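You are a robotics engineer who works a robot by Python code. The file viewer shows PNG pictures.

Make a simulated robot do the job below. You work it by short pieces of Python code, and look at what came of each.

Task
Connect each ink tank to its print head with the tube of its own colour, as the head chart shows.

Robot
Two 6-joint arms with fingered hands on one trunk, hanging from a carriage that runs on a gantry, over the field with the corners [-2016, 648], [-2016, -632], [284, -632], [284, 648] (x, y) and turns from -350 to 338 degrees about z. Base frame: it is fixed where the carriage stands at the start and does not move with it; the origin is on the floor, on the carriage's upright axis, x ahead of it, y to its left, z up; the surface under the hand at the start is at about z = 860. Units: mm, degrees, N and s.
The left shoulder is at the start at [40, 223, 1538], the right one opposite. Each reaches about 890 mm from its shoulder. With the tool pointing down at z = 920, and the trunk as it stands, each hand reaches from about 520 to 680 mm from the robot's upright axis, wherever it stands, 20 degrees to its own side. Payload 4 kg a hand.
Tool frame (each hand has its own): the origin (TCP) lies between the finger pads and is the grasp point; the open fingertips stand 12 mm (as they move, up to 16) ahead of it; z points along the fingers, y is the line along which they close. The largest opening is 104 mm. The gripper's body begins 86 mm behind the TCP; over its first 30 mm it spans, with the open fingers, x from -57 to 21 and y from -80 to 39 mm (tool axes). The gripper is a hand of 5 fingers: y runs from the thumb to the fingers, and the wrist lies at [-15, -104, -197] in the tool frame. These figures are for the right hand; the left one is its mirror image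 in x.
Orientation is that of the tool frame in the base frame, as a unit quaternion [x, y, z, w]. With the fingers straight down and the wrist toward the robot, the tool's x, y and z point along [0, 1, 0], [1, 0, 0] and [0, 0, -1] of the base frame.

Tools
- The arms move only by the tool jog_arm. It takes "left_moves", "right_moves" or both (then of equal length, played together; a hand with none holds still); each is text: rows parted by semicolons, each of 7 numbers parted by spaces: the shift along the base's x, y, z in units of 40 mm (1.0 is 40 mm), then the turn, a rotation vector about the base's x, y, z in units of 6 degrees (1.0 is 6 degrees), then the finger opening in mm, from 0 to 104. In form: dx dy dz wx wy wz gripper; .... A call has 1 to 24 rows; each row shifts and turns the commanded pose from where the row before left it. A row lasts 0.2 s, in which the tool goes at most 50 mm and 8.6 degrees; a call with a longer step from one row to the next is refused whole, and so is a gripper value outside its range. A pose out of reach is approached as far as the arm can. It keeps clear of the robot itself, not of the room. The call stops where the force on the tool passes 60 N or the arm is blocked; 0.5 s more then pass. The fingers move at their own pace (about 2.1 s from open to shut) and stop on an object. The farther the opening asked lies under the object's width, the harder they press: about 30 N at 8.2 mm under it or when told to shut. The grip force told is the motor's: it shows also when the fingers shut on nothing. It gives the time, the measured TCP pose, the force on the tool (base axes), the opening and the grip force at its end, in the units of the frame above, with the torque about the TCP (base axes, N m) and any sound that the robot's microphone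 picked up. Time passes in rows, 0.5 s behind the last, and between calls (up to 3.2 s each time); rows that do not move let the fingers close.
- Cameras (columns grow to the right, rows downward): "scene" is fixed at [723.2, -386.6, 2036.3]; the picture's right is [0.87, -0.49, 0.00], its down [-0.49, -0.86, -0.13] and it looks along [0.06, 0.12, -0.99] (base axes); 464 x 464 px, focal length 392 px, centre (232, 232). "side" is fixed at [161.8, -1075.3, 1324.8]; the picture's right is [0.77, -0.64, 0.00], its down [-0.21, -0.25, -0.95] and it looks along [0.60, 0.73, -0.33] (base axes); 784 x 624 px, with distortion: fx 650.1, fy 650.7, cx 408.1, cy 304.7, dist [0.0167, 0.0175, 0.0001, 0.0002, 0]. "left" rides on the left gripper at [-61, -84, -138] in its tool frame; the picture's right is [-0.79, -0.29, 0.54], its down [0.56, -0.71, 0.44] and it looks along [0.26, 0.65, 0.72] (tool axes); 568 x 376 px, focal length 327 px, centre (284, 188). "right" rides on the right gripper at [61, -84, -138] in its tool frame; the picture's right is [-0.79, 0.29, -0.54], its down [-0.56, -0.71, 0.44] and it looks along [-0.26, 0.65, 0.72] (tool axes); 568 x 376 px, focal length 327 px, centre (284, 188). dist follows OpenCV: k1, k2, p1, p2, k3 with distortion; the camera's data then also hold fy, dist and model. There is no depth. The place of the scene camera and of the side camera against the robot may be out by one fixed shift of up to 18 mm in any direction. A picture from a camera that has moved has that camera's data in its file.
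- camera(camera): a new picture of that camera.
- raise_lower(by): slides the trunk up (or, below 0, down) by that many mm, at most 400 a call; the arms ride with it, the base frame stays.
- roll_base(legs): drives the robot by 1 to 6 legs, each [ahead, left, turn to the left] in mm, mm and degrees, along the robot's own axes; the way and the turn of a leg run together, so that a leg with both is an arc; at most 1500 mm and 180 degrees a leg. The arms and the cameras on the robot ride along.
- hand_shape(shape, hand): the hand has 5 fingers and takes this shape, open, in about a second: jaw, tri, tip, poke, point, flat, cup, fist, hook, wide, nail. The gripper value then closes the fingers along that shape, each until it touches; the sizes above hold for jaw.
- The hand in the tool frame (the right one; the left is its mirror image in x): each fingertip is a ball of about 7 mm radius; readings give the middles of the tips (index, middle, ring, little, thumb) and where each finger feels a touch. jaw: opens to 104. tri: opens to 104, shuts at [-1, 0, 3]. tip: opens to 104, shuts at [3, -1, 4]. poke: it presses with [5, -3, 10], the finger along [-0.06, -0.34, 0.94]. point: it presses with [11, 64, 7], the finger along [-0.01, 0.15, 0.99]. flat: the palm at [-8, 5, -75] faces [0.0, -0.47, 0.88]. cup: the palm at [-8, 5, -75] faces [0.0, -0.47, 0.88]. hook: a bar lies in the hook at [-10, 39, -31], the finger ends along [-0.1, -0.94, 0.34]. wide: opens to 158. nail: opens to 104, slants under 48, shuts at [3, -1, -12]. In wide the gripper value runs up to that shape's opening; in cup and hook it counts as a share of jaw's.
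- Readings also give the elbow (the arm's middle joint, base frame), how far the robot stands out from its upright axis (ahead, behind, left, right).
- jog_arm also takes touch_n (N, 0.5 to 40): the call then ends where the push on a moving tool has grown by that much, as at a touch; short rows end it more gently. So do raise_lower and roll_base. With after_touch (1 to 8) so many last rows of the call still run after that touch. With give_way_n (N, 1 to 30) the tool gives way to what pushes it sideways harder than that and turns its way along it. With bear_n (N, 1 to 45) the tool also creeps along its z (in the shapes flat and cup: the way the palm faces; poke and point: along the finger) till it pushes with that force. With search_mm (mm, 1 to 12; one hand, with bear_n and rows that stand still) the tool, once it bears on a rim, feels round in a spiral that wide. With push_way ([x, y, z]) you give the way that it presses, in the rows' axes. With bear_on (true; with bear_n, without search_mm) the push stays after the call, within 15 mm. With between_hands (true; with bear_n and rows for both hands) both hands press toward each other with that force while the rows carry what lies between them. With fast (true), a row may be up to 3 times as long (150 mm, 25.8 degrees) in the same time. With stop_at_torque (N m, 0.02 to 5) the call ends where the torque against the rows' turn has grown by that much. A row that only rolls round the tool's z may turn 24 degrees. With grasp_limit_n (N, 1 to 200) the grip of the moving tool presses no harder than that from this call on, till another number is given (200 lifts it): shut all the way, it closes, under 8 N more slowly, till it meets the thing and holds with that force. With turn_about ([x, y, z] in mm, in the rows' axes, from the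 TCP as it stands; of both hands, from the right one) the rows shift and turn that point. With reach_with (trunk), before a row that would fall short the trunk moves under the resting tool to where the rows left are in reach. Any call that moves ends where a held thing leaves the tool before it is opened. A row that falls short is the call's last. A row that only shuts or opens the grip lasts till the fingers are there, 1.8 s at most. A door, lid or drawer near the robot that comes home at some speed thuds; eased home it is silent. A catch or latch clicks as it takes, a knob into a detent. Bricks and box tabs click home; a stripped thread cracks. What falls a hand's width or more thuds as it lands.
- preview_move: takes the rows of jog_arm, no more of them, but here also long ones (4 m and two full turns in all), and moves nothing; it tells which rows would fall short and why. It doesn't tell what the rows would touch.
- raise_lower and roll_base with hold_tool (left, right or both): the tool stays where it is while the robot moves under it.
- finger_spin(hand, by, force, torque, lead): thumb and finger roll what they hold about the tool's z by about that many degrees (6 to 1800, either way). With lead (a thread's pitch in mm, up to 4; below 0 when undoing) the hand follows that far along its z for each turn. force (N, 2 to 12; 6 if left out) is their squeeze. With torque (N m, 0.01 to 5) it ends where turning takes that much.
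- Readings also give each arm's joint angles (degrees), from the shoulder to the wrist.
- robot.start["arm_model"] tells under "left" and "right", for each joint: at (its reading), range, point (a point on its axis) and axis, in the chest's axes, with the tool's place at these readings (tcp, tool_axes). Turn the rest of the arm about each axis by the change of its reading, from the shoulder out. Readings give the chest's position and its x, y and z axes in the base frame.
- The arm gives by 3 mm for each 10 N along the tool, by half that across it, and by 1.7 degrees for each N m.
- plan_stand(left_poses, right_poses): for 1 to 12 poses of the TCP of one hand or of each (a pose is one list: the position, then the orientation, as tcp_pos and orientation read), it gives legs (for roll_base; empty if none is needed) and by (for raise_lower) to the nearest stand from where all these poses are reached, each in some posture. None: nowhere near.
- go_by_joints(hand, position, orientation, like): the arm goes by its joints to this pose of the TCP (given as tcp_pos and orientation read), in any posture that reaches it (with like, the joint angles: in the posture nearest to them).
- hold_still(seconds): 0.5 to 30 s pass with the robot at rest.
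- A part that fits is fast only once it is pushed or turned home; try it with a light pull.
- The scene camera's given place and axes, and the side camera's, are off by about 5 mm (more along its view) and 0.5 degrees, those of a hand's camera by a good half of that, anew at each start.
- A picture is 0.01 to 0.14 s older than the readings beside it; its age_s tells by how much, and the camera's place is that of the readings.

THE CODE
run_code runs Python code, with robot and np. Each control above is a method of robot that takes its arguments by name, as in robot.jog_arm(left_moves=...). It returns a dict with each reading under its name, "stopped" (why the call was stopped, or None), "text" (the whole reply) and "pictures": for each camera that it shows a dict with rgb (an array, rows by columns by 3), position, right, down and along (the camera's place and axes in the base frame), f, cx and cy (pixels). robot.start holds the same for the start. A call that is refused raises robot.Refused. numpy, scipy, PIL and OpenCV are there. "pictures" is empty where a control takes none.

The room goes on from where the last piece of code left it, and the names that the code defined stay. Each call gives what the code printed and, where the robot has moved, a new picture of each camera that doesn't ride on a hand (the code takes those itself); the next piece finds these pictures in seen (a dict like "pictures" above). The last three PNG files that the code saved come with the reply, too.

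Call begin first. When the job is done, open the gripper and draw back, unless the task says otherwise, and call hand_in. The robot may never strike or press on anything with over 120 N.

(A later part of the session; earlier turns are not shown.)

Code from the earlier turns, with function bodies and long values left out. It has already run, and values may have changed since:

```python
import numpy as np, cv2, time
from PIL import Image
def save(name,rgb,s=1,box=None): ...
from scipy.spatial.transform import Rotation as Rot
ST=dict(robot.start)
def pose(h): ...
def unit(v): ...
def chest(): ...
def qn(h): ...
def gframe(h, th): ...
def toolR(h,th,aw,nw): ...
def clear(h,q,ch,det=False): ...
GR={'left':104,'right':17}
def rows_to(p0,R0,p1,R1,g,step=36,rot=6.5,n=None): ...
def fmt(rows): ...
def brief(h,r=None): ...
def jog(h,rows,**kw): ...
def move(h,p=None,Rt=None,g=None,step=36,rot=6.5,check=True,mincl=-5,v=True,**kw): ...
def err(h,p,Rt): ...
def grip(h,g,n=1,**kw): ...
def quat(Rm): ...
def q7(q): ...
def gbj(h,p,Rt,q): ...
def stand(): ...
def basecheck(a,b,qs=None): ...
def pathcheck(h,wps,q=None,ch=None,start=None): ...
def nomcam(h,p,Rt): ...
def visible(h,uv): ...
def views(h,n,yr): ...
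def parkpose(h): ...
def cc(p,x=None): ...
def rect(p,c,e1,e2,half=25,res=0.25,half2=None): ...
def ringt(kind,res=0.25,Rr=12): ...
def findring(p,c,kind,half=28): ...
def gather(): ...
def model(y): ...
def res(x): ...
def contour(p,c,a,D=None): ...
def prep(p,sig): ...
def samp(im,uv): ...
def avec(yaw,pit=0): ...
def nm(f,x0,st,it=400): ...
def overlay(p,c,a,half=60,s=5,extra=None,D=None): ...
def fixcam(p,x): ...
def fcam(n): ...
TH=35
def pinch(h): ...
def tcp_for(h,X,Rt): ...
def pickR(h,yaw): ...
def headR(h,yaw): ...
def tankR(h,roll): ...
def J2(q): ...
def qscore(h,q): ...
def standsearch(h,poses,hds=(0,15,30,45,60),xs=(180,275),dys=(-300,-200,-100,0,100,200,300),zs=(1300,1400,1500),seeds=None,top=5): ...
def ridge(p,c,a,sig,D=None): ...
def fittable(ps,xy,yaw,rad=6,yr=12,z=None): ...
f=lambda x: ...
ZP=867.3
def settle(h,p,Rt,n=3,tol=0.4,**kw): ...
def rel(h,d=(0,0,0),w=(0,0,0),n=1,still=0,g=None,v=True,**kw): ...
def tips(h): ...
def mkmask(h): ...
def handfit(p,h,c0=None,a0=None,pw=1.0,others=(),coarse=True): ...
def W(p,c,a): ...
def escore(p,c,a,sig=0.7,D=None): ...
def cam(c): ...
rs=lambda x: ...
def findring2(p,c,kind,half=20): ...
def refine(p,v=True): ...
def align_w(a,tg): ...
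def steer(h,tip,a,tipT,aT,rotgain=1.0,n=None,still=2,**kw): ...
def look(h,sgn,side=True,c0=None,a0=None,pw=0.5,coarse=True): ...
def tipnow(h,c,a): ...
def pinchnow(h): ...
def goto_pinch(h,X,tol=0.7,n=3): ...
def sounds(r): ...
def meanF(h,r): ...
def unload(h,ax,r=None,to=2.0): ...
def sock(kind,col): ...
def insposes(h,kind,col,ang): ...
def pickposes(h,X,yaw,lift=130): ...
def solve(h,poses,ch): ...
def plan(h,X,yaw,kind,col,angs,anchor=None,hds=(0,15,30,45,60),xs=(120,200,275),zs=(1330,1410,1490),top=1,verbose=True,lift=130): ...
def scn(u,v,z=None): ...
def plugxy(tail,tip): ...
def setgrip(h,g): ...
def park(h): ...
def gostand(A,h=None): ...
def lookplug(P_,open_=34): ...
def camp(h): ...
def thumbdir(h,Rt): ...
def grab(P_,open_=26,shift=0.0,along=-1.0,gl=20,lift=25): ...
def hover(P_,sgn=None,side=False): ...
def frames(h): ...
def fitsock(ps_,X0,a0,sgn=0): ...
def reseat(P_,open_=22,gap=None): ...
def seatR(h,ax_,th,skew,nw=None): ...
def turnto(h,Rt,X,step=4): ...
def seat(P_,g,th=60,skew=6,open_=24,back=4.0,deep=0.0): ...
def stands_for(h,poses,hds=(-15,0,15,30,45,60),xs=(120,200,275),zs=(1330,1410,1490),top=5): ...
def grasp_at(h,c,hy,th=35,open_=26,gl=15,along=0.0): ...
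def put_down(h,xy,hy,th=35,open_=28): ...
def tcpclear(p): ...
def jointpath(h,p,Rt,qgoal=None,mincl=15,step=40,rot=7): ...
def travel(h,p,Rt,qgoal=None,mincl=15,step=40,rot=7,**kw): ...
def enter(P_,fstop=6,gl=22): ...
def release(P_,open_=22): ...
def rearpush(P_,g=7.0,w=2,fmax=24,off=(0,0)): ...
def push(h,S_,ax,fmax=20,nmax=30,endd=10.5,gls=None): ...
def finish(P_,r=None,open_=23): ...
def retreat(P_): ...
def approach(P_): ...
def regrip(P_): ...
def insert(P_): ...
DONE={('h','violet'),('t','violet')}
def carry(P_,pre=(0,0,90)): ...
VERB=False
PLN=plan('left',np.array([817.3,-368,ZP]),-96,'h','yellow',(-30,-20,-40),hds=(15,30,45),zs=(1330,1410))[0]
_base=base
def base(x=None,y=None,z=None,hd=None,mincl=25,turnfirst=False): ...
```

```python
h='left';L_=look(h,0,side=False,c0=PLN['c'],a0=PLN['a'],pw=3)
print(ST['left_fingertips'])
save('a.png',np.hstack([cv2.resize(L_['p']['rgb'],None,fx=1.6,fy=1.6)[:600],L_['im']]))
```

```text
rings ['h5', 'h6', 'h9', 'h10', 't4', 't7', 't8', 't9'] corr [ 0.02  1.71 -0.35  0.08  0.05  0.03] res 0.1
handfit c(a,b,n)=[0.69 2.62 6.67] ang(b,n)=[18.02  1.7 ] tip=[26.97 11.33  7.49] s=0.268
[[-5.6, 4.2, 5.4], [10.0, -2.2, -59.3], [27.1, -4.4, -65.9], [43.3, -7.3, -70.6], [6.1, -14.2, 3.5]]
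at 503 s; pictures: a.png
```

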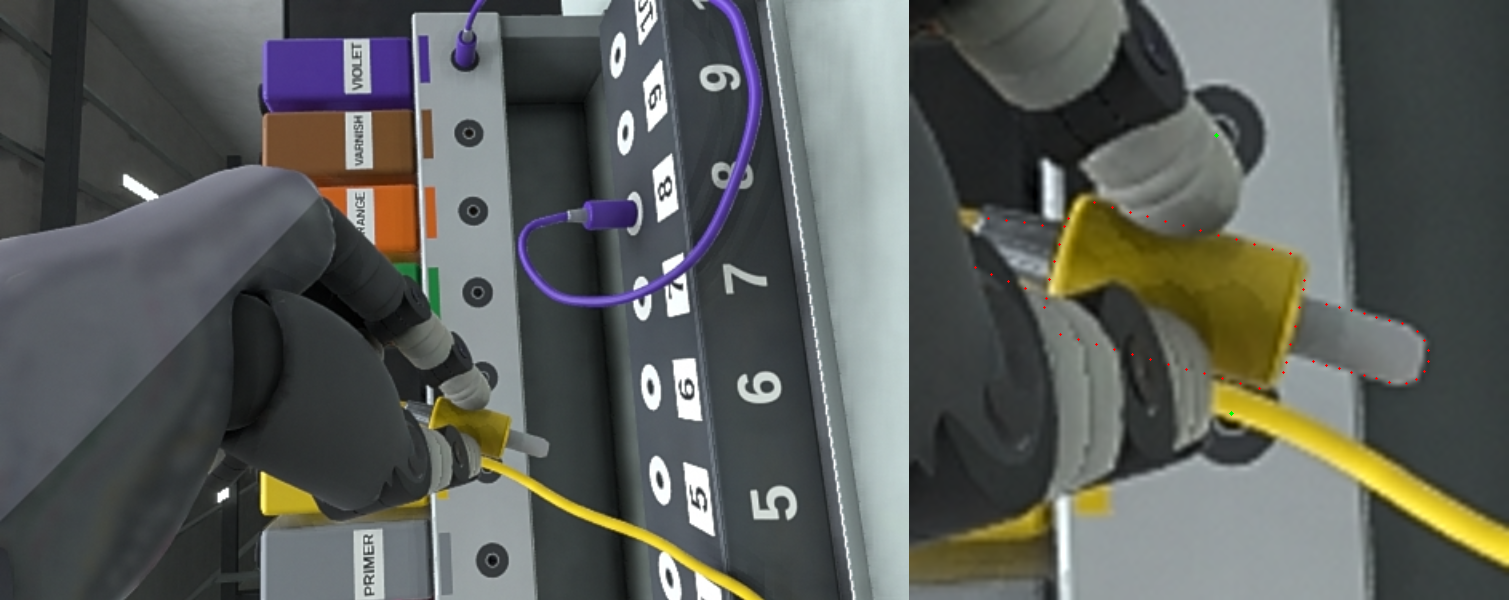

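```python
S_,ax_=sock('h','yellow')
steer(h,L_['tip'],L_['aw'],S_+[-40,0,55],ax_,n=10)
t_,a_,p=tipnow(h,L_['c'],L_['a']);steer(h,t_,a_,S_+[0,0,32],ax_,n=6)
L_=look(h,-1,side=True,c0=L_['c'],a0=L_['a'],pw=0.5);print(L_['tip']-S_,L_['aw'],clear(h,qn(h),chest(),True))
save('a.png',np.hstack([cv2.resize(L_['p']['rgb'],None,fx=1.6,fy=1.6)[:600],L_['im']]))
```

```text
left p [ 887.1 -190.2 1004.9] F [-0.1, -0.05, -0.56] w 0.0 gf 8.9 q [ -1.  26. 102.   8. -17. -24.] | stop: None ['left_touch: [[-2.9, 1.9, 4.9], -, -, -, [3.1, -9.1, 5.1]]']
left p [ 925.5 -190.1  981.5] F [0.4, 0.08, -0.29] w 0.0 gf 9.0 q [  6.  23.  92.  20. -15. -38.] | stop: None ['left_touch: [[-2.6, 1.9, 4.8], -, -, -, [3.1, -8.8, 4.4]]']
rings ['h6', 'h9', 't7', 't9'] corr [ 1.2   1.04  0.7  -0.02  0.06 -0.03] res 0.13999999999999999
handfit c(a,b,n)=[1.1  1.81 8.03] ang(b,n)=[18.5 -3.1] tip=[27.28 10.75  6.53] s=0.497
[-0.87 -1.51 32.42] [-0.08 -0.04 -1.  ] {'table': (86, 18), 'bar': (55, 19), 'rack': (117, 17), 'tanks': (126, 17), 'cam': (722, 0), 'chart': (284, 15)}
at 507 s; pictures: scene, side
```

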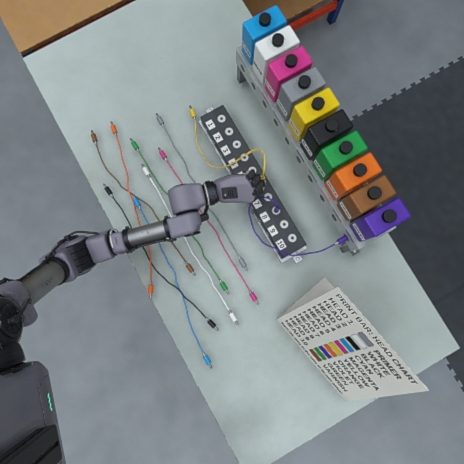

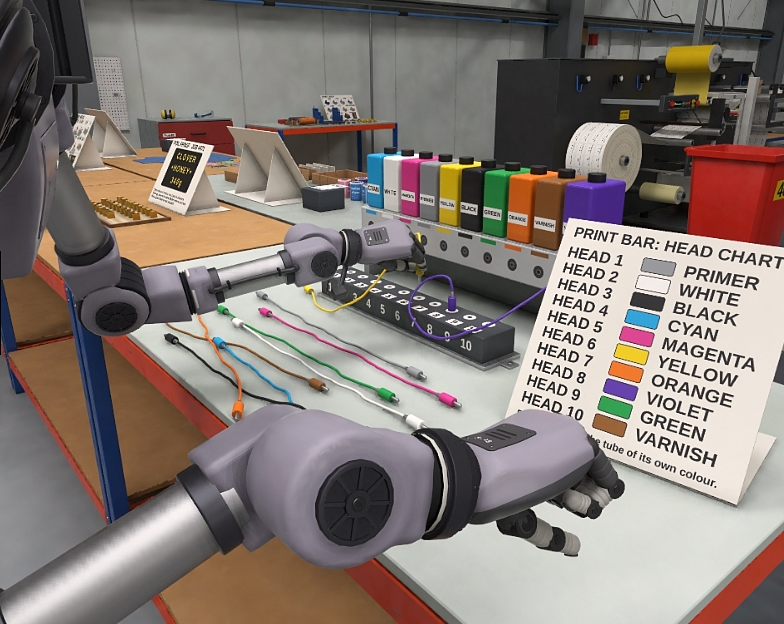

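View /workdir/runs/start0/a.png

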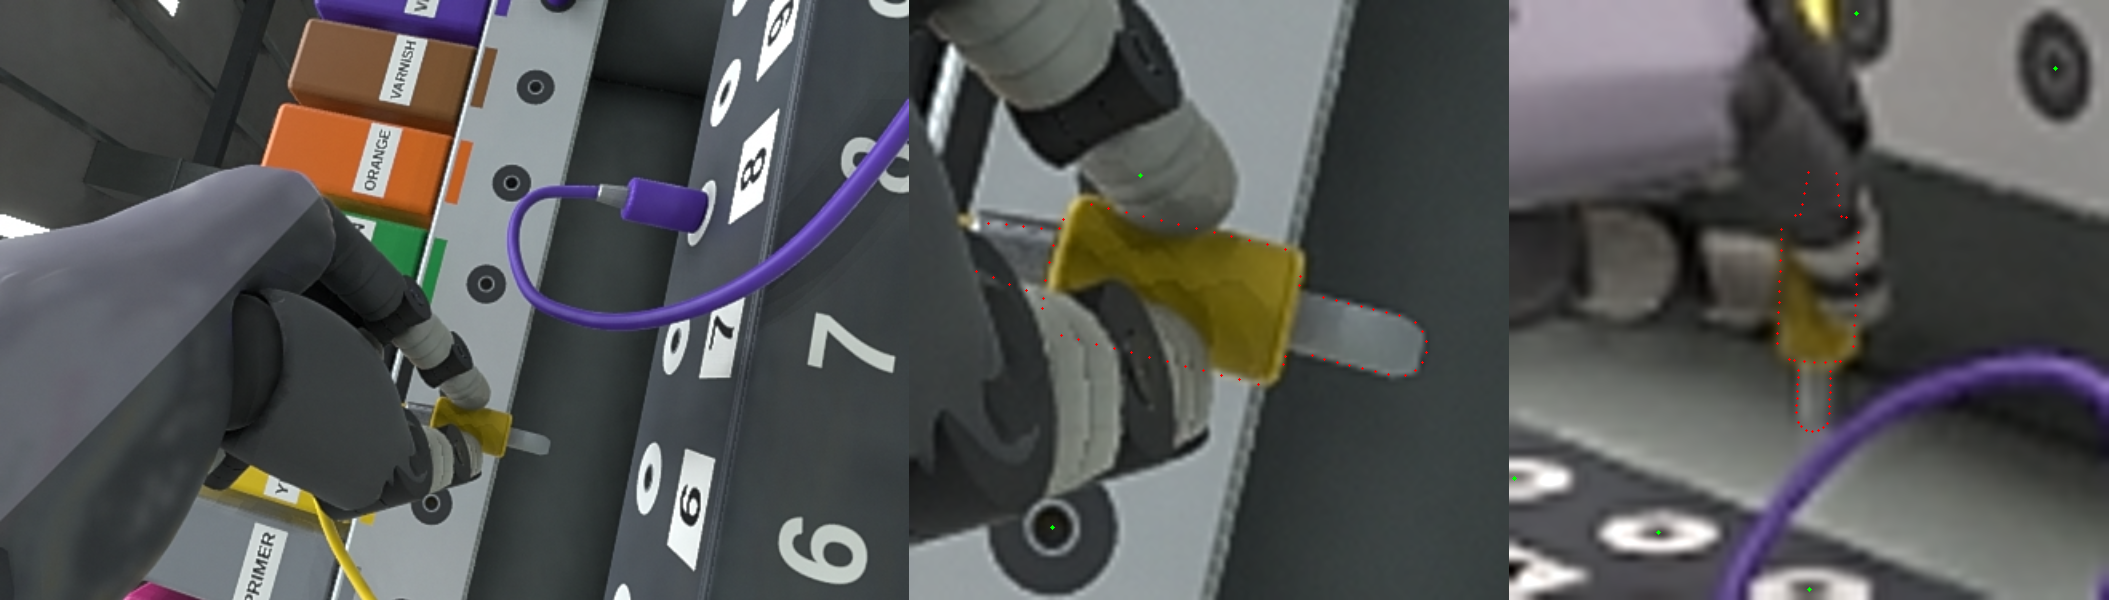

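```python
def save(name,rgb,s=1,box=None):
    a=rgb
    if box: a=a[box[1]:box[3],box[0]:box[2]]
    s=min(s,1900/a.shape[1],1900/a.shape[0])
    if s!=1: a=cv2.resize(a,None,fx=s,fy=s,interpolation=cv2.INTER_CUBIC if s>1 else cv2.INTER_AREA)
    Image.fromarray(a).save(name)
def approach(P_,gl=14,dend=4.2):
    h=P_['h'];S_,ax_=sock(P_['kind'],P_['col']);L_=P_['L'];c,a=P_['c'],P_['a']
    steer(h,L_['tip'],L_['aw'],S_-ax_*10,ax_,rotgain=0.8,v=False)
    for k in range(4):
        t_,a_,p=tipnow(h,c,a);d=S_-ax_*(3.0 if k else 4.5)-t_;lat=d-ax_*(d@ax_)
        if k and np.linalg.norm(lat)<0.75: break
        rel(h,d*(1 if k<2 else 0.6),n=2,still=2,v=False)
    t_,a_,p=tipnow(h,c,a);print('before',t_-S_,a_);P_['ims']=[overlay(p,*W(p,c,a),50,4)]
    r=rel(h,still=3,v=False,grasp_limit_n=gl);F0=meanF(h,r);out=[];ok=False
    for i in range(12):
        dep=(t_-S_)@ax_;F=meanF(h,r)-F0;fa=-F@ax_;latF=F+ax_*fa;e=S_-t_;e-=ax_*(e@ax_)
        d=ax_*1.8+(np.clip(e*0.5,-.6,.6) if (fa<1 and np.linalg.norm(latF)<1) or dep>4 else np.clip(latF*0.2,-.6,.6))
        r=rel(h,d,still=3,v=False);t_,a_,p=tipnow(h,c,a);dep=(t_-S_)@ax_;F=meanF(h,r)-F0;fa=-F@ax_
        out.append(f"[{dep:.1f} {fa:.1f} l{np.linalg.norm(F+ax_*fa):.1f}{sounds(r) or ''}]")
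        if fa>3.5 and dep<4: break
        if dep>dend or (fa>4.5 and dep>4): ok=True;break
    print(' '.join(out),'entered' if ok else 'MISSED',t_-S_,F);P_['ims'].append(overlay(p,*W(p,c,a),50,4));return ok
def regrip(P_):
    h=P_['h'];S_,ax_=sock(P_['kind'],P_['col'])
    cw,aw,g=release(P_,24);P_['ims'].append(P_['im0'])
    if g>10.5: raise Exception('plug not found in socket')
    Rt=insposes(h,P_['kind'],P_['col'],P_['ang'])[0][1];td=thumbdir(h,Rt);Xg=cw-aw*3+td*0.3
    if np.degrees(Rot.from_matrix(Rt@pose(h)[1].T).magnitude())>3: turnto(h,Rt,Xg)
    p=goto_pinch(h,Xg);GR[h]=0;r=rel(h,grasp_limit_n=16,v=False);print('regrip w',r[h+'_grip_width'],r.get(h+'_touch'))
    if r[h+'_grip_width']<3.0: raise Exception('nothing in pinch')
    e=S_-cw;e-=ax_*(e@ax_);rel(h,e*0.8,still=2,v=False);return g
def home(P_):
    h=P_['h'];S_,ax_=sock(P_['kind'],P_['col'])
    try:
        snap,r,PS=push(h,S_,ax_,gls=16,fmax=17,endd=11);P_['ims'].append(overlay(PS[-1],S_-ax_*13,ax_,50,4))
        if not snap: print('NO SNAP');return False
        g,cw,aw=finish(P_,r);P_['ims'].append(P_['imF'])
        if abs(g)>1.2: print('GAP?',g);return False
        retreat(P_);DONE.add((P_['kind'],P_['col']));print('DONE',P_['kind'],P_['col']);return True
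    finally: save('b.png',np.hstack(P_['ims']))
PLN['L']=L_;PLN['c'],PLN['a']=L_['c'],L_['a']
if approach(PLN,gl=10,dend=7):
    regrip(PLN);home(PLN)
save('b.png',np.hstack(PLN['ims']))
```

```text
before [-0.02 -0.32  3.94] [-0.02 -0.01 -1.  ]
[-2.7 -0.4 l0.4] [-0.7 0.2 l0.5] [1.4 -0.1 l0.2] [3.2 1.4 l0.3] [5.8 1.9 l0.1] [6.2 2.7 l0.4] [7.3 4.7 l1.3] entered [ 0.33 -0.19 -7.26] [-1.25  0.04  4.68]
unloaded [-0.27  0.15  2.04]
gap,tilt,off [ 8.62 -3.1   0.1  -0.27  0.6 ] s 0.38
{'ok': True, 'm': 43, 'cl': 16, 'sm': 30, 'j2': 20, 'q': array([ 11.,  20.,  88.,  15., -27., -52.])}
pinch err [0.52 0.21 0.41]
regrip w 10.0 [[-6.9, 4.7, 3.5], None, None, None, [-1.4, -9.5, 1.9]]
[15.0 13.4N e(5.9,1.8) F(-7.4,0.7) u(0.03,-0.01) w5.1 g29 s6.1] [13.8 14.9N e(6.1,2.2) F(-6.5,2.1) u(0.06,0.01) w5.6 g30 s5.0] [13.4 15.9N e(6.3,2.0) F(-6.5,1.6) u(0.07,-0.04) w6.0 g30 s5.0] [8.4 12.0N e(8.5,0.7) F(-6.3,2.9) u(0.19,0.05) w5.1 g30 s7.4 ['heard: snap']]
pressed [ 4.57 -2.55 12.65] []
unloaded [ 5.09 -1.25  4.69]
gap,tilt,off [ 0.43  0.22  0.49 -0.06 -0.46] s 0.54
left p [ 815.5 -205.7  982.6] F [-0.13, -1.04, -0.12] w 20.3 gf 0.0 q [ -8.  21. 115.   1. -35. -37.] | stop: None []
DONE h yellow
at 561 s; pictures: scene, side, b.png
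```

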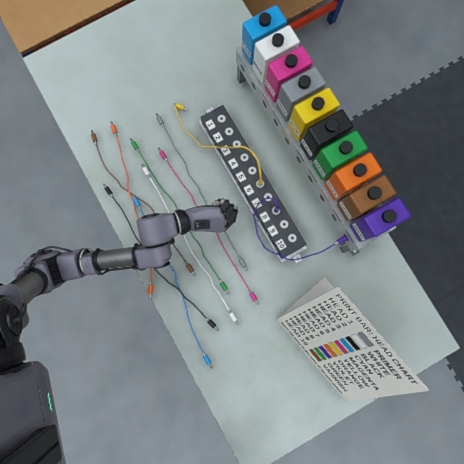

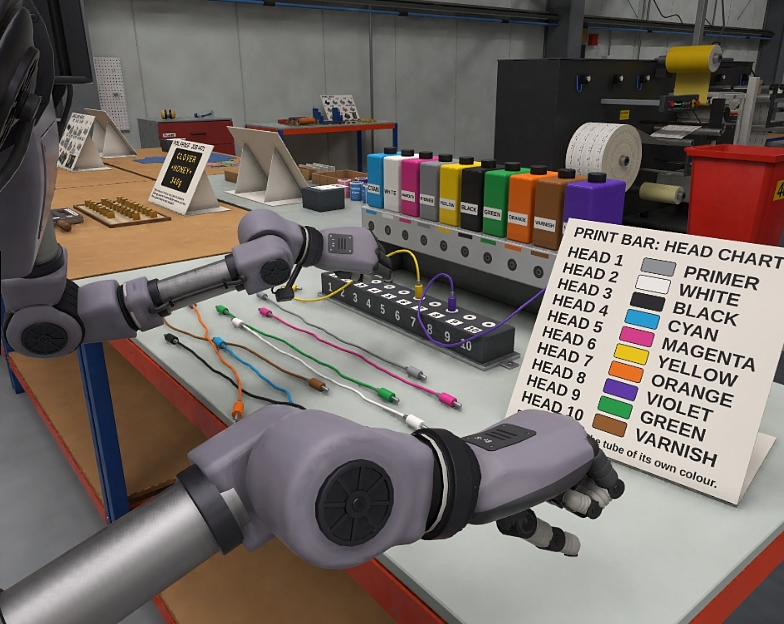

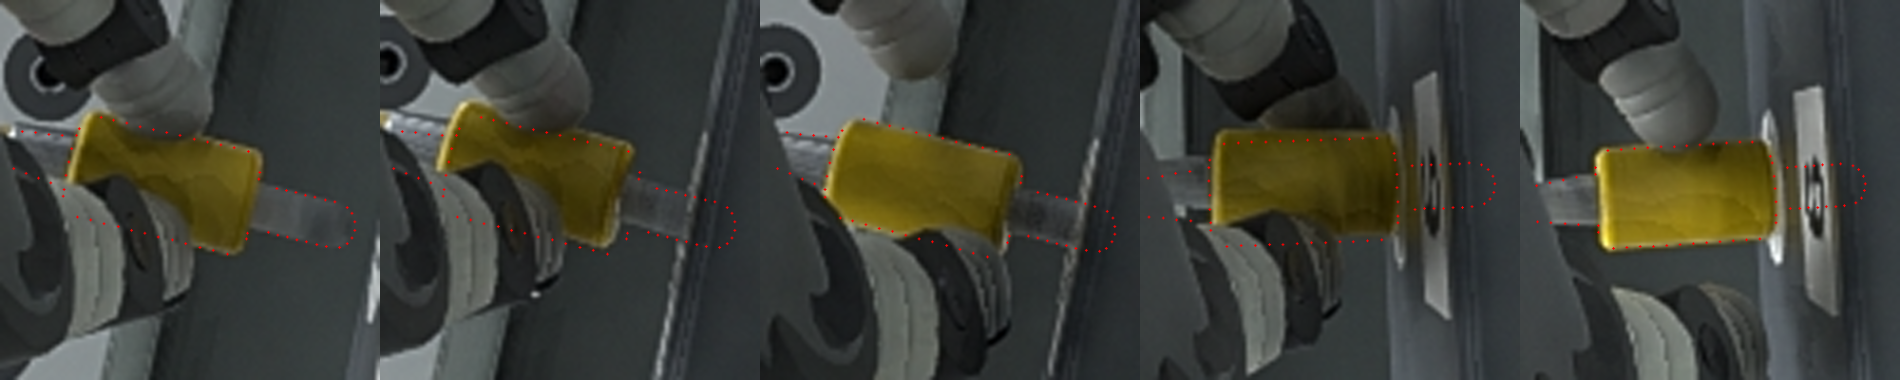

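```python
LOG=[]
def push(h,S_,ax,fmax=17,nmax=36,endd=10.5,gls=20):
    r=rel(h,still=3,v=False,grasp_limit_n=gls);snap=False;out=[];k=0;nw,td=frames(h);td=unit(td-ax*(td@ax));nw=np.cross(ax,td)*np.sign(np.cross(ax,td)@nw)
    def state(r):
        F=meanF(h,r);P_,p=pinchnow(h);M=np.array(r[h+'_torque'])+np.cross(p['tp']-(S_+ax*3),F)/1000
        return F,P_,p,-np.cross(M,ax)
    F,P_,p,u=state(r);PS=[p];cap=10.5
    for i in range(nmax):
        fa=-F@ax;m=np.linalg.norm(u)
        d=u*16*max(0,1-0.015/max(m,1e-6));d*=min(1,1.3/max(np.linalg.norm(d),1e-6))
        if fa>cap-1.5: cap+=0.6 if m<0.06 else 0.25
        st=float(np.clip((cap-fa)/2.6,-0.4,1.7))
        if m>0.08: st=min(st,0.2)
        r=rel(h,d+ax*st,still=3,v=False,grasp_limit_n=float(np.clip(gls+max(fa-4,0)*1.6,gls,30)));F,P_,p,u=state(r);so=sounds(r);snap=snap or any('snap' in s or 'click' in s for s in so);PS.append(p)
        ft=np.array(r[h+'_fingertips']);sk=(p['tR']@(ft[0]-ft[4]))@ax;e=P_-S_
        dep=-e@ax;out.append(f"[{dep:.1f} {-F@ax:.1f}N e({e@td:.1f},{e@nw:.1f}) F({F@td:.1f},{F@nw:.1f}) u({u@td:.2f},{u@nw:.2f}) w{r[h+'_grip_width']} g{r[h+'_grip_force']:.0f} s{sk:.1f}{' '+str(so) if so else ''}]")
        if snap or -F@ax>fmax or r['stopped'] or dep<endd or sk>9: break
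    LOG.append(out);print('\n'.join(out) if VERB else str(len(out))+' steps '+' '.join(out[-3:]))
    return snap,r,PS
ROLL=4.5
def pickR(h,yaw):
    Rt=toolR(h,TH,avec(yaw),[0,0,-1]);td=thumbdir(h,Rt)
    return toolR(h,TH,avec(yaw),np.array([0,0,-1.])+td*np.tan(np.radians(ROLL)))
def grab(P_,open_=25,shift=0.0,along=-2.5,gl=11,lift=25):
    h=P_['h'];c,y=P_['X'],P_['yaw'];Rt=pickR(h,y);td=thumbdir(h,Rt)
    G=c+avec(y)*along+td*(0.5+shift);G[2]=869.3;GR[h]=open_
    P0,p=camp(h);w=np.degrees(Rot.from_matrix(Rt@p['tR'].T).as_rotvec())
    d=tcp_for(h,G+[0,0,20],Rt)-p['tp'];rel(h,d,w,n=max(4,int(np.linalg.norm(w)/4)),still=3,v=False)
    P0,p=camp(h);rel(h,G+[0,0,8]-P0,n=3,still=2,v=False)
    P0,p=camp(h)
    c2,y2,s2=fittable([p],c,y,rad=2,yr=3)
    if s2>0.3 and np.linalg.norm(c2-c)<3.5: G[:2]+=(c2-c)[:2]*0.7
    d=G-P0
    rel(h,[d[0],d[1],d[2]+3.5],n=2,still=2,v=False)
    for i in range(14):
        r=rel(h,(0,0,-0.7),still=3,v=False)
        if meanF(h,r)[2]>0.9: break
    P0,p=camp(h);print('touch at',P0-G,meanF(h,r),r.get(h+'_touch'))
    if meanF(h,r)[2]>1.6: rel(h,(0,0,0.5),v=False)
    GR[h]=0;rel(h,grasp_limit_n=gl,v=False);r=rel(h,still=2)
    r=rel(h,(0,0,lift),n=4,still=3);print(r[h+'_fingertips'][0],r[h+'_fingertips'][4],sounds(r))
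    p2=cc(cam(h));p2['sgn']=0;c_,a_=handfit(p2,h,c0=pinch(h)+gframe(h,TH)[1]*3.0,pw=3);P_['c'],P_['a']=c_,a_
    save('c.png',np.hstack([overlay(p,c,avec(y),70,4),overlay(p2,*W(p2,c_,a_),56,5)]))
    a0,n0=gframe(h,TH);ang=np.degrees(np.arccos(a_@a0));tc=r.get(h+'_touch')
    return bool(tc and tc[0] and tc[4]) and ang<11
def carry(P_,pre=(0,0,90)):
    h=P_['h'];IP=insposes(h,P_['kind'],P_['col'],P_['ang'])
    if pre is not None: rel(h,pre,n=5,v=False)
    a=stand();B=P_['B'];same=abs(P_['A'][1]-B[1])<1
    dy=0 if same else a[1]-B[1]
    travel(h,IP[0][0]+[0,dy,0],IP[0][1],P_['qb'][0],step=22,rot=5)
    if not same:
        base(x=B[0],y=B[1],hd=B[3]);travel(h,*IP[0],step=20,rot=5)
    tc=ST.get(h+'_touch')
    if not(tc and tc[0] and tc[4]): raise Exception('lost plug?')
def upd(r):
    if 'clock' in r:
        for h_ in('left','right'):
            for k in('_touch','_mean force'): ST.pop(h_+k,None)
    for k,v in r.items():
        if k not in('pictures',): ST[k]=v
    return r
PLN=plan('left',np.array([776,-359.6,ZP]),-90,'h','grey',(-30,-20,-40),hds=(15,30,45),zs=(1330,1410))[0]
gostand(PLN['A'],'left');lookplug(PLN)
```

```text
66.5 left A [ 200. -450. 1330.  -15.] yB -150 ang -30 [  4.   5. 102.  13. -67.  43.] [ 14.   9.  86.   4. -27. -52.] {'ok': True, 'm': 25, 'cl': 102, 'sm': 79, 'j2': 2, 'q': array([  3.,   9., 116.,   0., -47., -48.])} {'table': (58, 18), 'bar': (17, 19), 'rack': (106, 17), 'tanks': (122, 16), 'cam': (1023, 0), 'chart': (503, 15)}
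left p [ 776.4 -320.4  996.9] F [-0.4, -0.8, 0.2] w 31.6 gf 0.0 q [  8.  17. 120.  23. -86.  53.] | stop: None []
plug [ 776.11 -360.62  867.3 ] -91.3 0.54
at 566 s; pictures: scene, side, a.png
```

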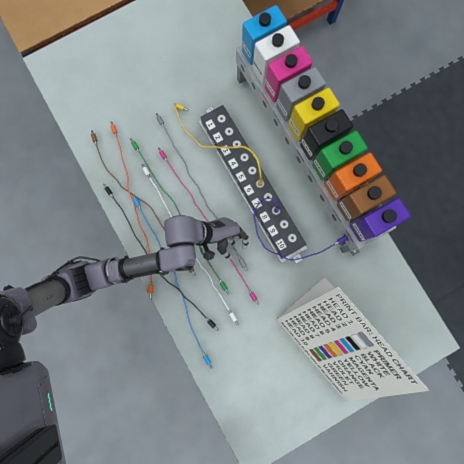

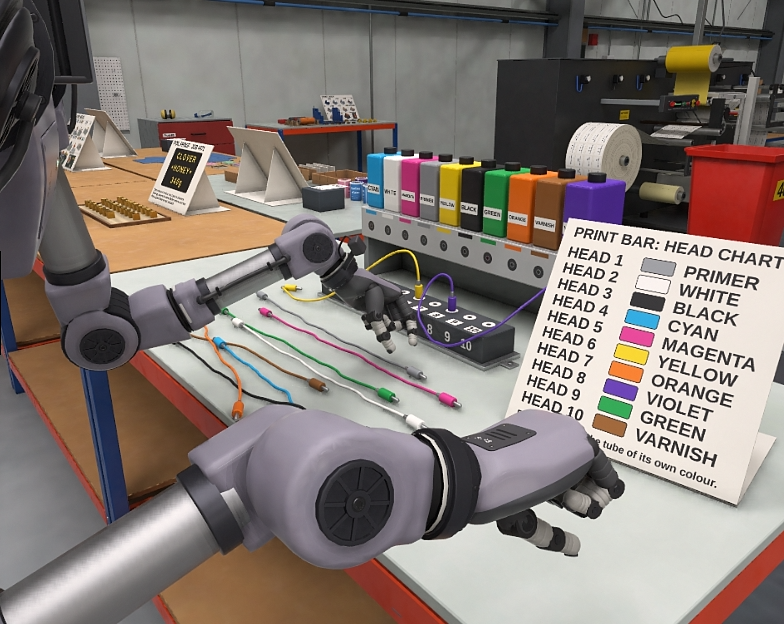

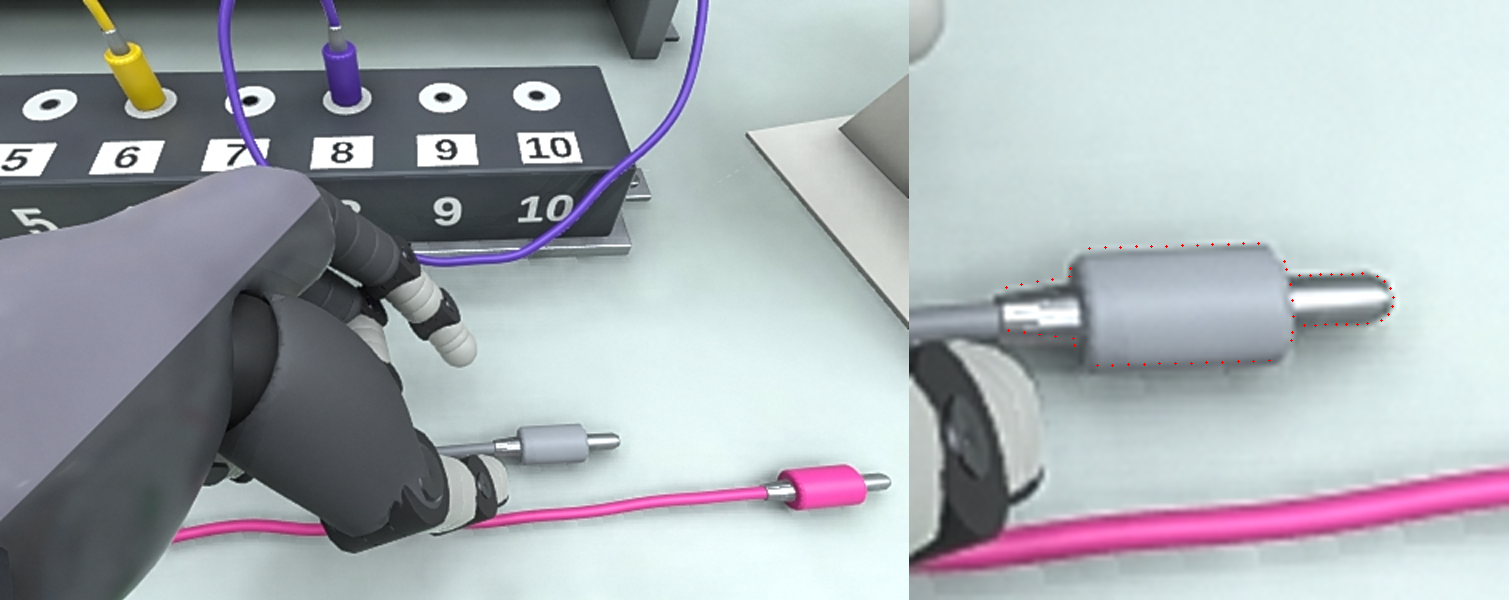

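```python
ok=grab(PLN,open_=24,shift=-1);print(ok)
if ok: carry(PLN,pre=(0,30,130));hover(PLN)
```

```text
touch at [-0.53  1.02  1.5 ] [ 0.05 -0.07  0.98] [[-4.4, 20.4, 11.3], None, None, None, None]
left p [ 776.5 -351.7  871.5] F [-0.01, -0.35, 1.11] w 9.7 gf 4.8 q [  4.   6. 103.  15. -67.  42.] | stop: None ['left_touch: [[-3.6, 7.5, 5.3], -, -, -, [0.0, -6.3, 4.5]]']
left p [ 777.4 -352.5  897.2] F [-0.26, -0.11, 0.03] w 9.7 gf 4.6 q [  5.   6. 106.  15. -71.  43.] | stop: None ['left_touch: [[-4.0, 6.5, 5.5], -, -, -, [0.2, -5.8, 4.0]]']
[-6.1, 10.5, 4.2] [0.7, -12.4, 3.0] []
handfit c(a,b,n)=[ 1.74 -2.06  3.22] ang(b,n)=[ 2.48 -0.11] tip=[29.41 -0.86  3.17] s=0.322
True
left p [ 839.7 -263.3 1021.2] F [0.9, 0.0, -0.9] w 9.3 gf 4.6 q [  2.   8. 116.  -0. -47. -48.] | stop: None ['left_touch: [[-4.8, 5.8, 5.2], -, -, -, [-0.4, -6.6, 4.7]]']
stand [ 191.8 -149.5 1330.3  -15.1]
left p [ 840.8   43.  1022. ] F [0.0, -0.6, -0.6] w 9.3 gf 4.6 q [  4.   8. 115.   1. -47. -49.] | stop: None ['left_touch: [[-3.9, 6.6, 4.5], -, -, -, [-0.9, -6.7, 4.9]]']
left p [933.5  44.  978.6] F [0.17, 0.0, -0.24] w 9.3 gf 4.6 q [ 16.   9.  91.   4. -35. -52.] | stop: None ['left_touch: [[-4.0, 5.9, 4.6], -, -, -, [-1.1, -5.5, 4.7]]']
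rings ['h1', 'h2', 't1', 't4'] corr [ 0.29 -0.06 -0.76  0.    0.06  0.12] res 0.08000000000000002
handfit c(a,b,n)=[ 2.06 -1.32  2.61] ang(b,n)=[ 1.47 -2.63] tip=[29.72 -0.61  1.34] s=0.240
tip-socket [ 1.12  0.2  29.08] axis [-0.06 -0.   -1.  ]
at 586 s; pictures: scene, side, c.png, a.png
```

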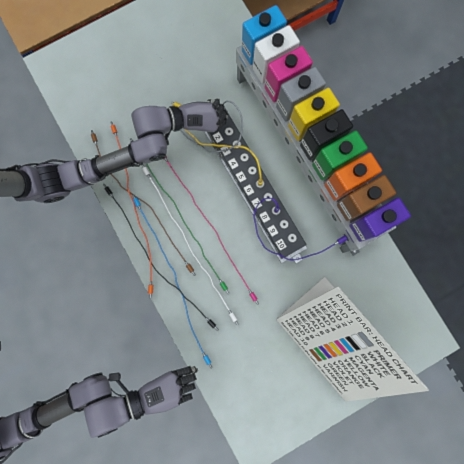

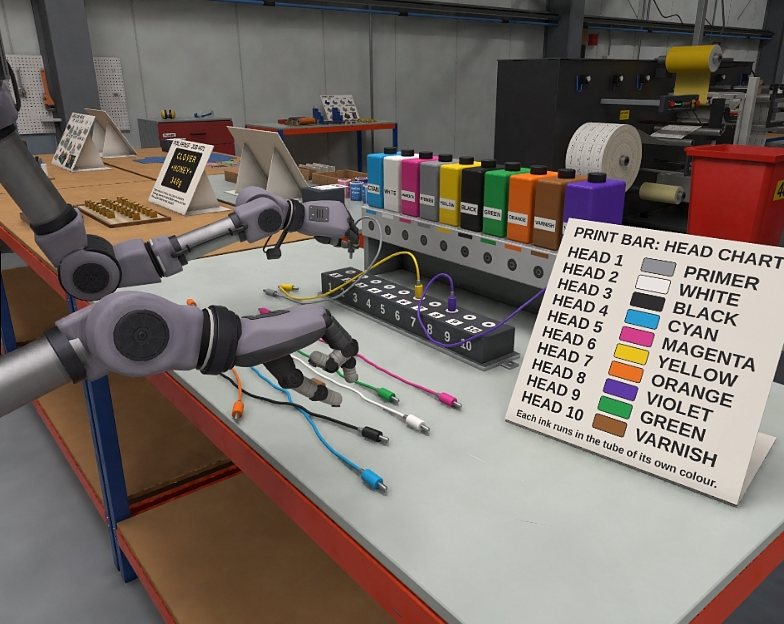

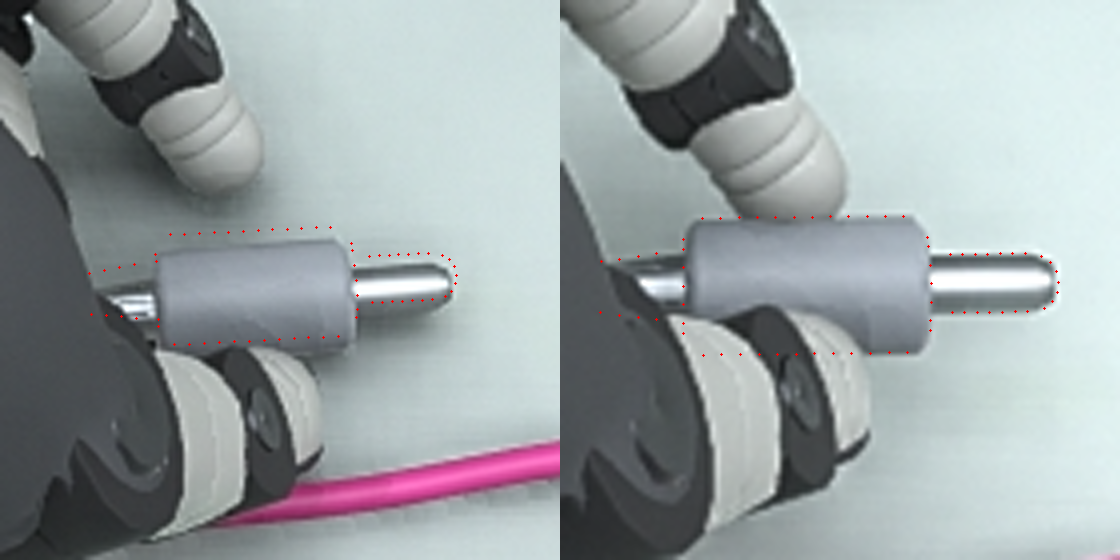

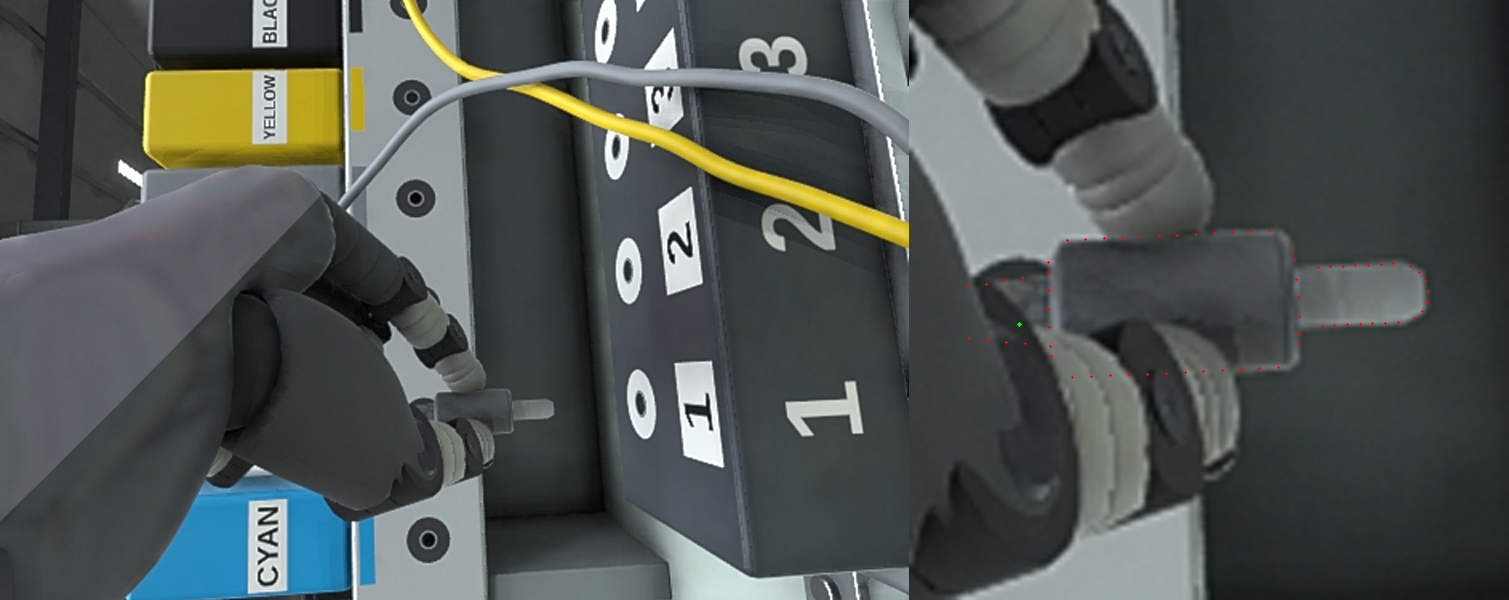

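```python
def relook(P_,side=True,sgn=-1):
    h=P_['h'];L_=look(h,sgn,side=side,c0=P_['c'],a0=P_['a'],pw=0.7 if side else 3,coarse=False);P_['L']=L_;P_['c'],P_['a']=L_['c'],L_['a'];save('a.png',L_['im'])
relook(PLN)
VERB=True
if approach(PLN): home(PLN)
else: save('b.png',np.hstack(PLN['ims']))
```

```text
rings ['h1', 'h2', 't1', 't4'] corr [ 0.29 -0.06 -0.76  0.    0.06  0.11] res 0.08000000000000002
handfit c(a,b,n)=[ 2.16 -1.63  3.32] ang(b,n)=[ 2.26 -4.46] tip=[29.76 -0.54  1.16] s=0.364
before [0.32 0.02 5.14] [-0.01  0.   -1.  ]
[-2.4 0.3 l0.1] [-2.1 -0.0 l0.6] [-0.5 -0.1 l0.4] [1.2 -0.2 l0.4] [3.5 1.0 l1.1] [5.2 2.3 l0.6] entered [ 0.64 -0.4  -5.19] [-0.63  0.12  2.34]
[22.7 4.1N e(0.0,-2.9) F(-0.2,-1.0) u(0.04,-0.01) w7.9 g16 s0.5]
[22.0 5.0N e(1.8,-4.4) F(-1.0,-0.9) u(-0.01,-0.01) w7.9 g16 s0.5]
[21.2 6.6N e(0.8,-1.7) F(-0.9,-1.9) u(-0.01,-0.06) w8.0 g17 s2.1]
[21.1 7.8N e(0.0,-4.5) F(-0.7,-1.7) u(0.00,-0.01) w7.6 g20 s2.3]
[20.9 8.2N e(-0.2,-4.7) F(-0.9,-1.6) u(0.02,0.02) w7.7 g22 s2.0]
[21.5 11.2N e(0.5,-2.6) F(-0.4,-3.3) u(0.02,-0.06) w7.8 g23 s2.0]
[19.2 6.9N e(1.9,-4.1) F(-0.1,-1.9) u(0.05,-0.03) w6.9 g28 s2.0]
[19.1 8.4N e(2.0,-4.3) F(0.1,-1.9) u(0.03,-0.03) w7.0 g21 s2.0]
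[19.2 9.5N e(2.0,-4.4) F(-1.0,-2.1) u(-0.02,0.00) w7.9 g23 s1.1]
[18.0 9.7N e(1.8,-4.6) F(-0.8,-2.4) u(0.03,-0.05) w7.6 g25 s1.1]
[18.1 8.9N e(1.7,-5.2) F(-1.9,-0.8) u(-0.04,-0.04) w7.6 g25 s1.1]
[17.5 9.8N e(2.2,-5.0) F(-1.6,-0.9) u(-0.00,0.01) w7.7 g24 s1.1]
[16.6 10.3N e(1.7,-5.7) F(-0.7,-1.2) u(0.01,0.01) w7.6 g25 s1.0]
[16.3 11.4N e(1.4,-5.6) F(-0.2,-2.4) u(0.05,-0.03) w7.6 g26 s1.1]
[16.9 11.6N e(1.6,-6.6) F(-0.5,-1.3) u(0.01,-0.01) w7.2 g27 s0.1]
[16.9 11.4N e(1.6,-6.6) F(-0.9,-1.6) u(-0.03,0.01) w7.2 g29 s0.1]
[12.5 9.9N e(1.7,-7.4) F(-1.0,-1.2) u(-0.01,0.03) w7.2 g28 s0.1 ['heard: snap']]
pressed [-3.33 -0.17 13.94] []
unloaded [-5.06 -4.62  4.71]
gap,tilt,off [0.28 4.05 0.75 0.47 0.42] s 0.38
left p [811.6  13.2 982.1] F [0.3, -0.1, -0.2] w 24.5 gf 0.1 q [ -3.  -0. 113.  -5. -34. -53.] | stop: None []
DONE h grey
at 622 s; pictures: scene, side, a.png, b.png
```

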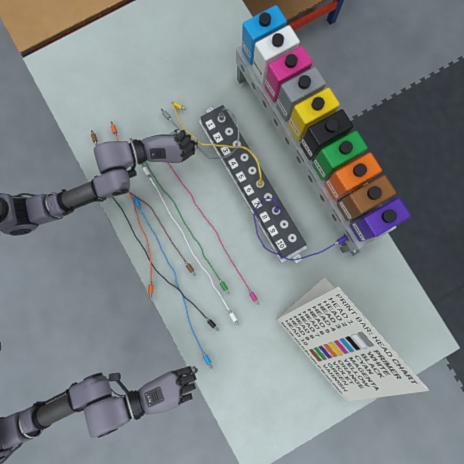

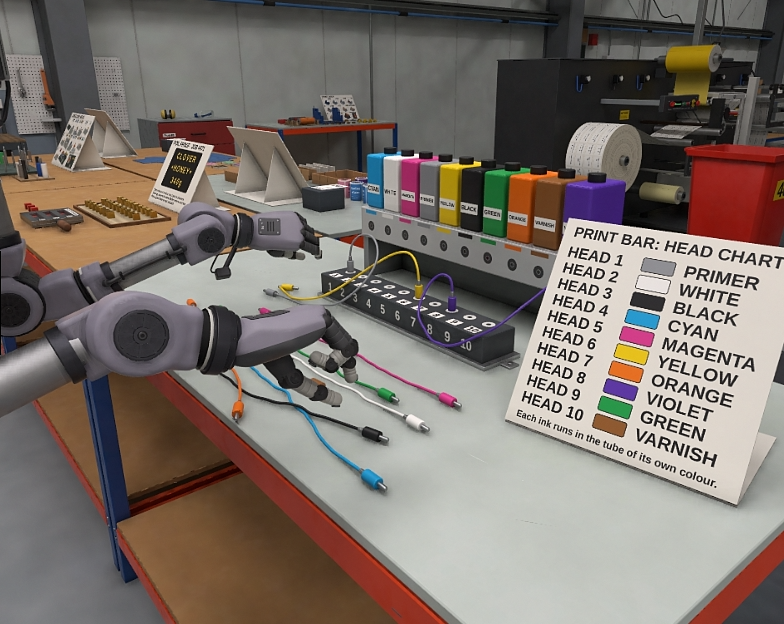

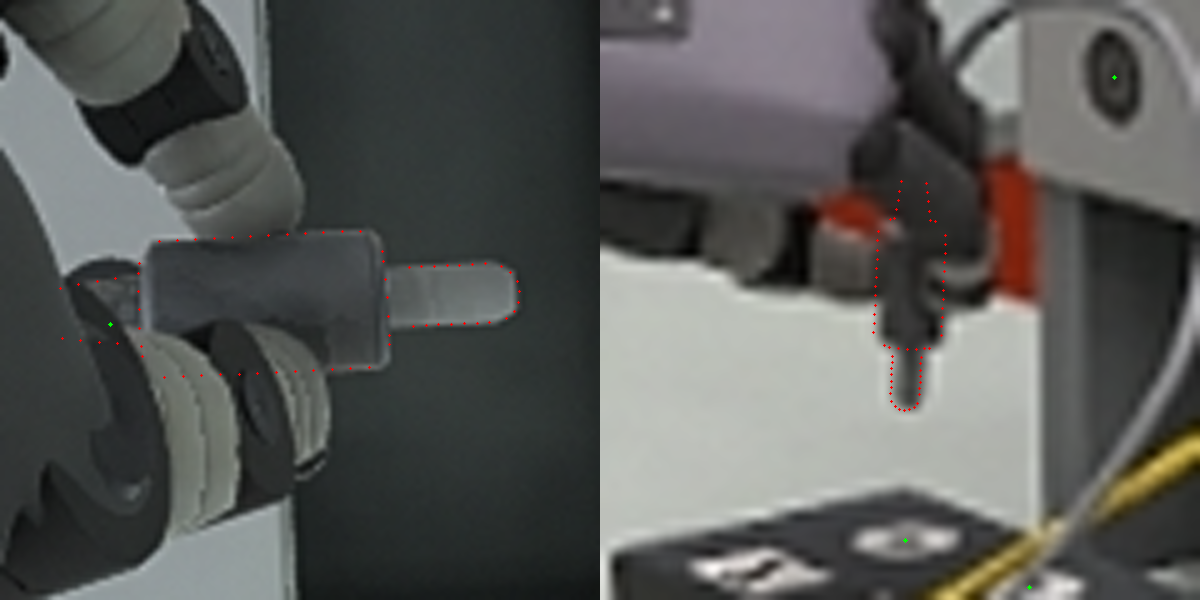

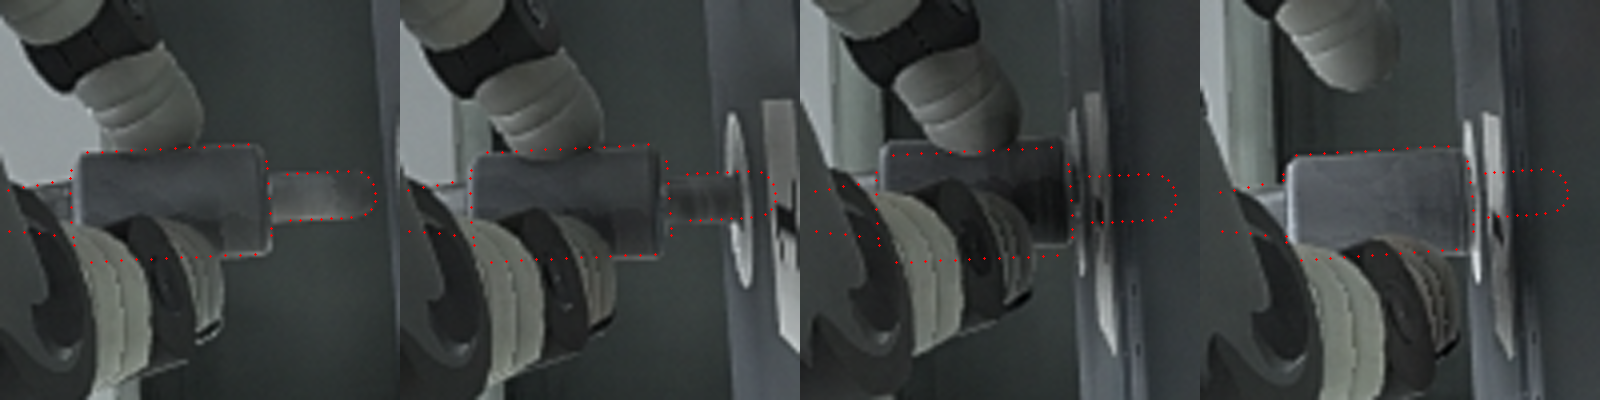

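```python
VERB=False
def start(h,X,yaw,kind,col,angs=None,**kw):
    angs=angs or ((-30,-20,-40) if kind=='h' else (55,45,65,35))
    kw.setdefault('hds',(15,30,45) if kind=='h' else (0,15,30,45));kw.setdefault('zs',(1330,1410) if kind=='h' else (1410,1490))
    o=plan(h,np.r_[X[:2],ZP],yaw,kind,col,angs,**kw)
    if not o: raise Exception('no plan')
    P_=o[0];gostand(P_['A'],h);lookplug(P_);return P_
rel('left',[-60,0,50],n=3,v=False)
PLN=start('left',[756,-461.5],-87.5,'h','magenta')
```

```text
63.8 left A [ 200. -600. 1330.  -15.] yB -375 ang -30 [ -2.  12. 108.  18. -65.  48.] [ 12.  15.  86.  10. -27. -52.] {'ok': True, 'm': 20, 'cl': 110, 'sm': 68, 'j2': 12, 'q': array([ -1.,  20., 116.,   4., -43., -40.])} {'table': (58, 18), 'bar': (17, 19), 'rack': (106, 17), 'tanks': (122, 16), 'cam': (799, 0), 'chart': (321, 15)}
stand [ 208.1 -587.2 1330.4  -15.2]
left p [ 755.4 -424.9  996.3] F [0.5, -0.7, 0.4] w 33.7 gf 0.0 q [  0.  26. 126.  26. -81.  61.] | stop: None []
plug [ 752.57 -461.21  867.3 ] -88.6 0.61
at 631 s; pictures: scene, side, a.png
```

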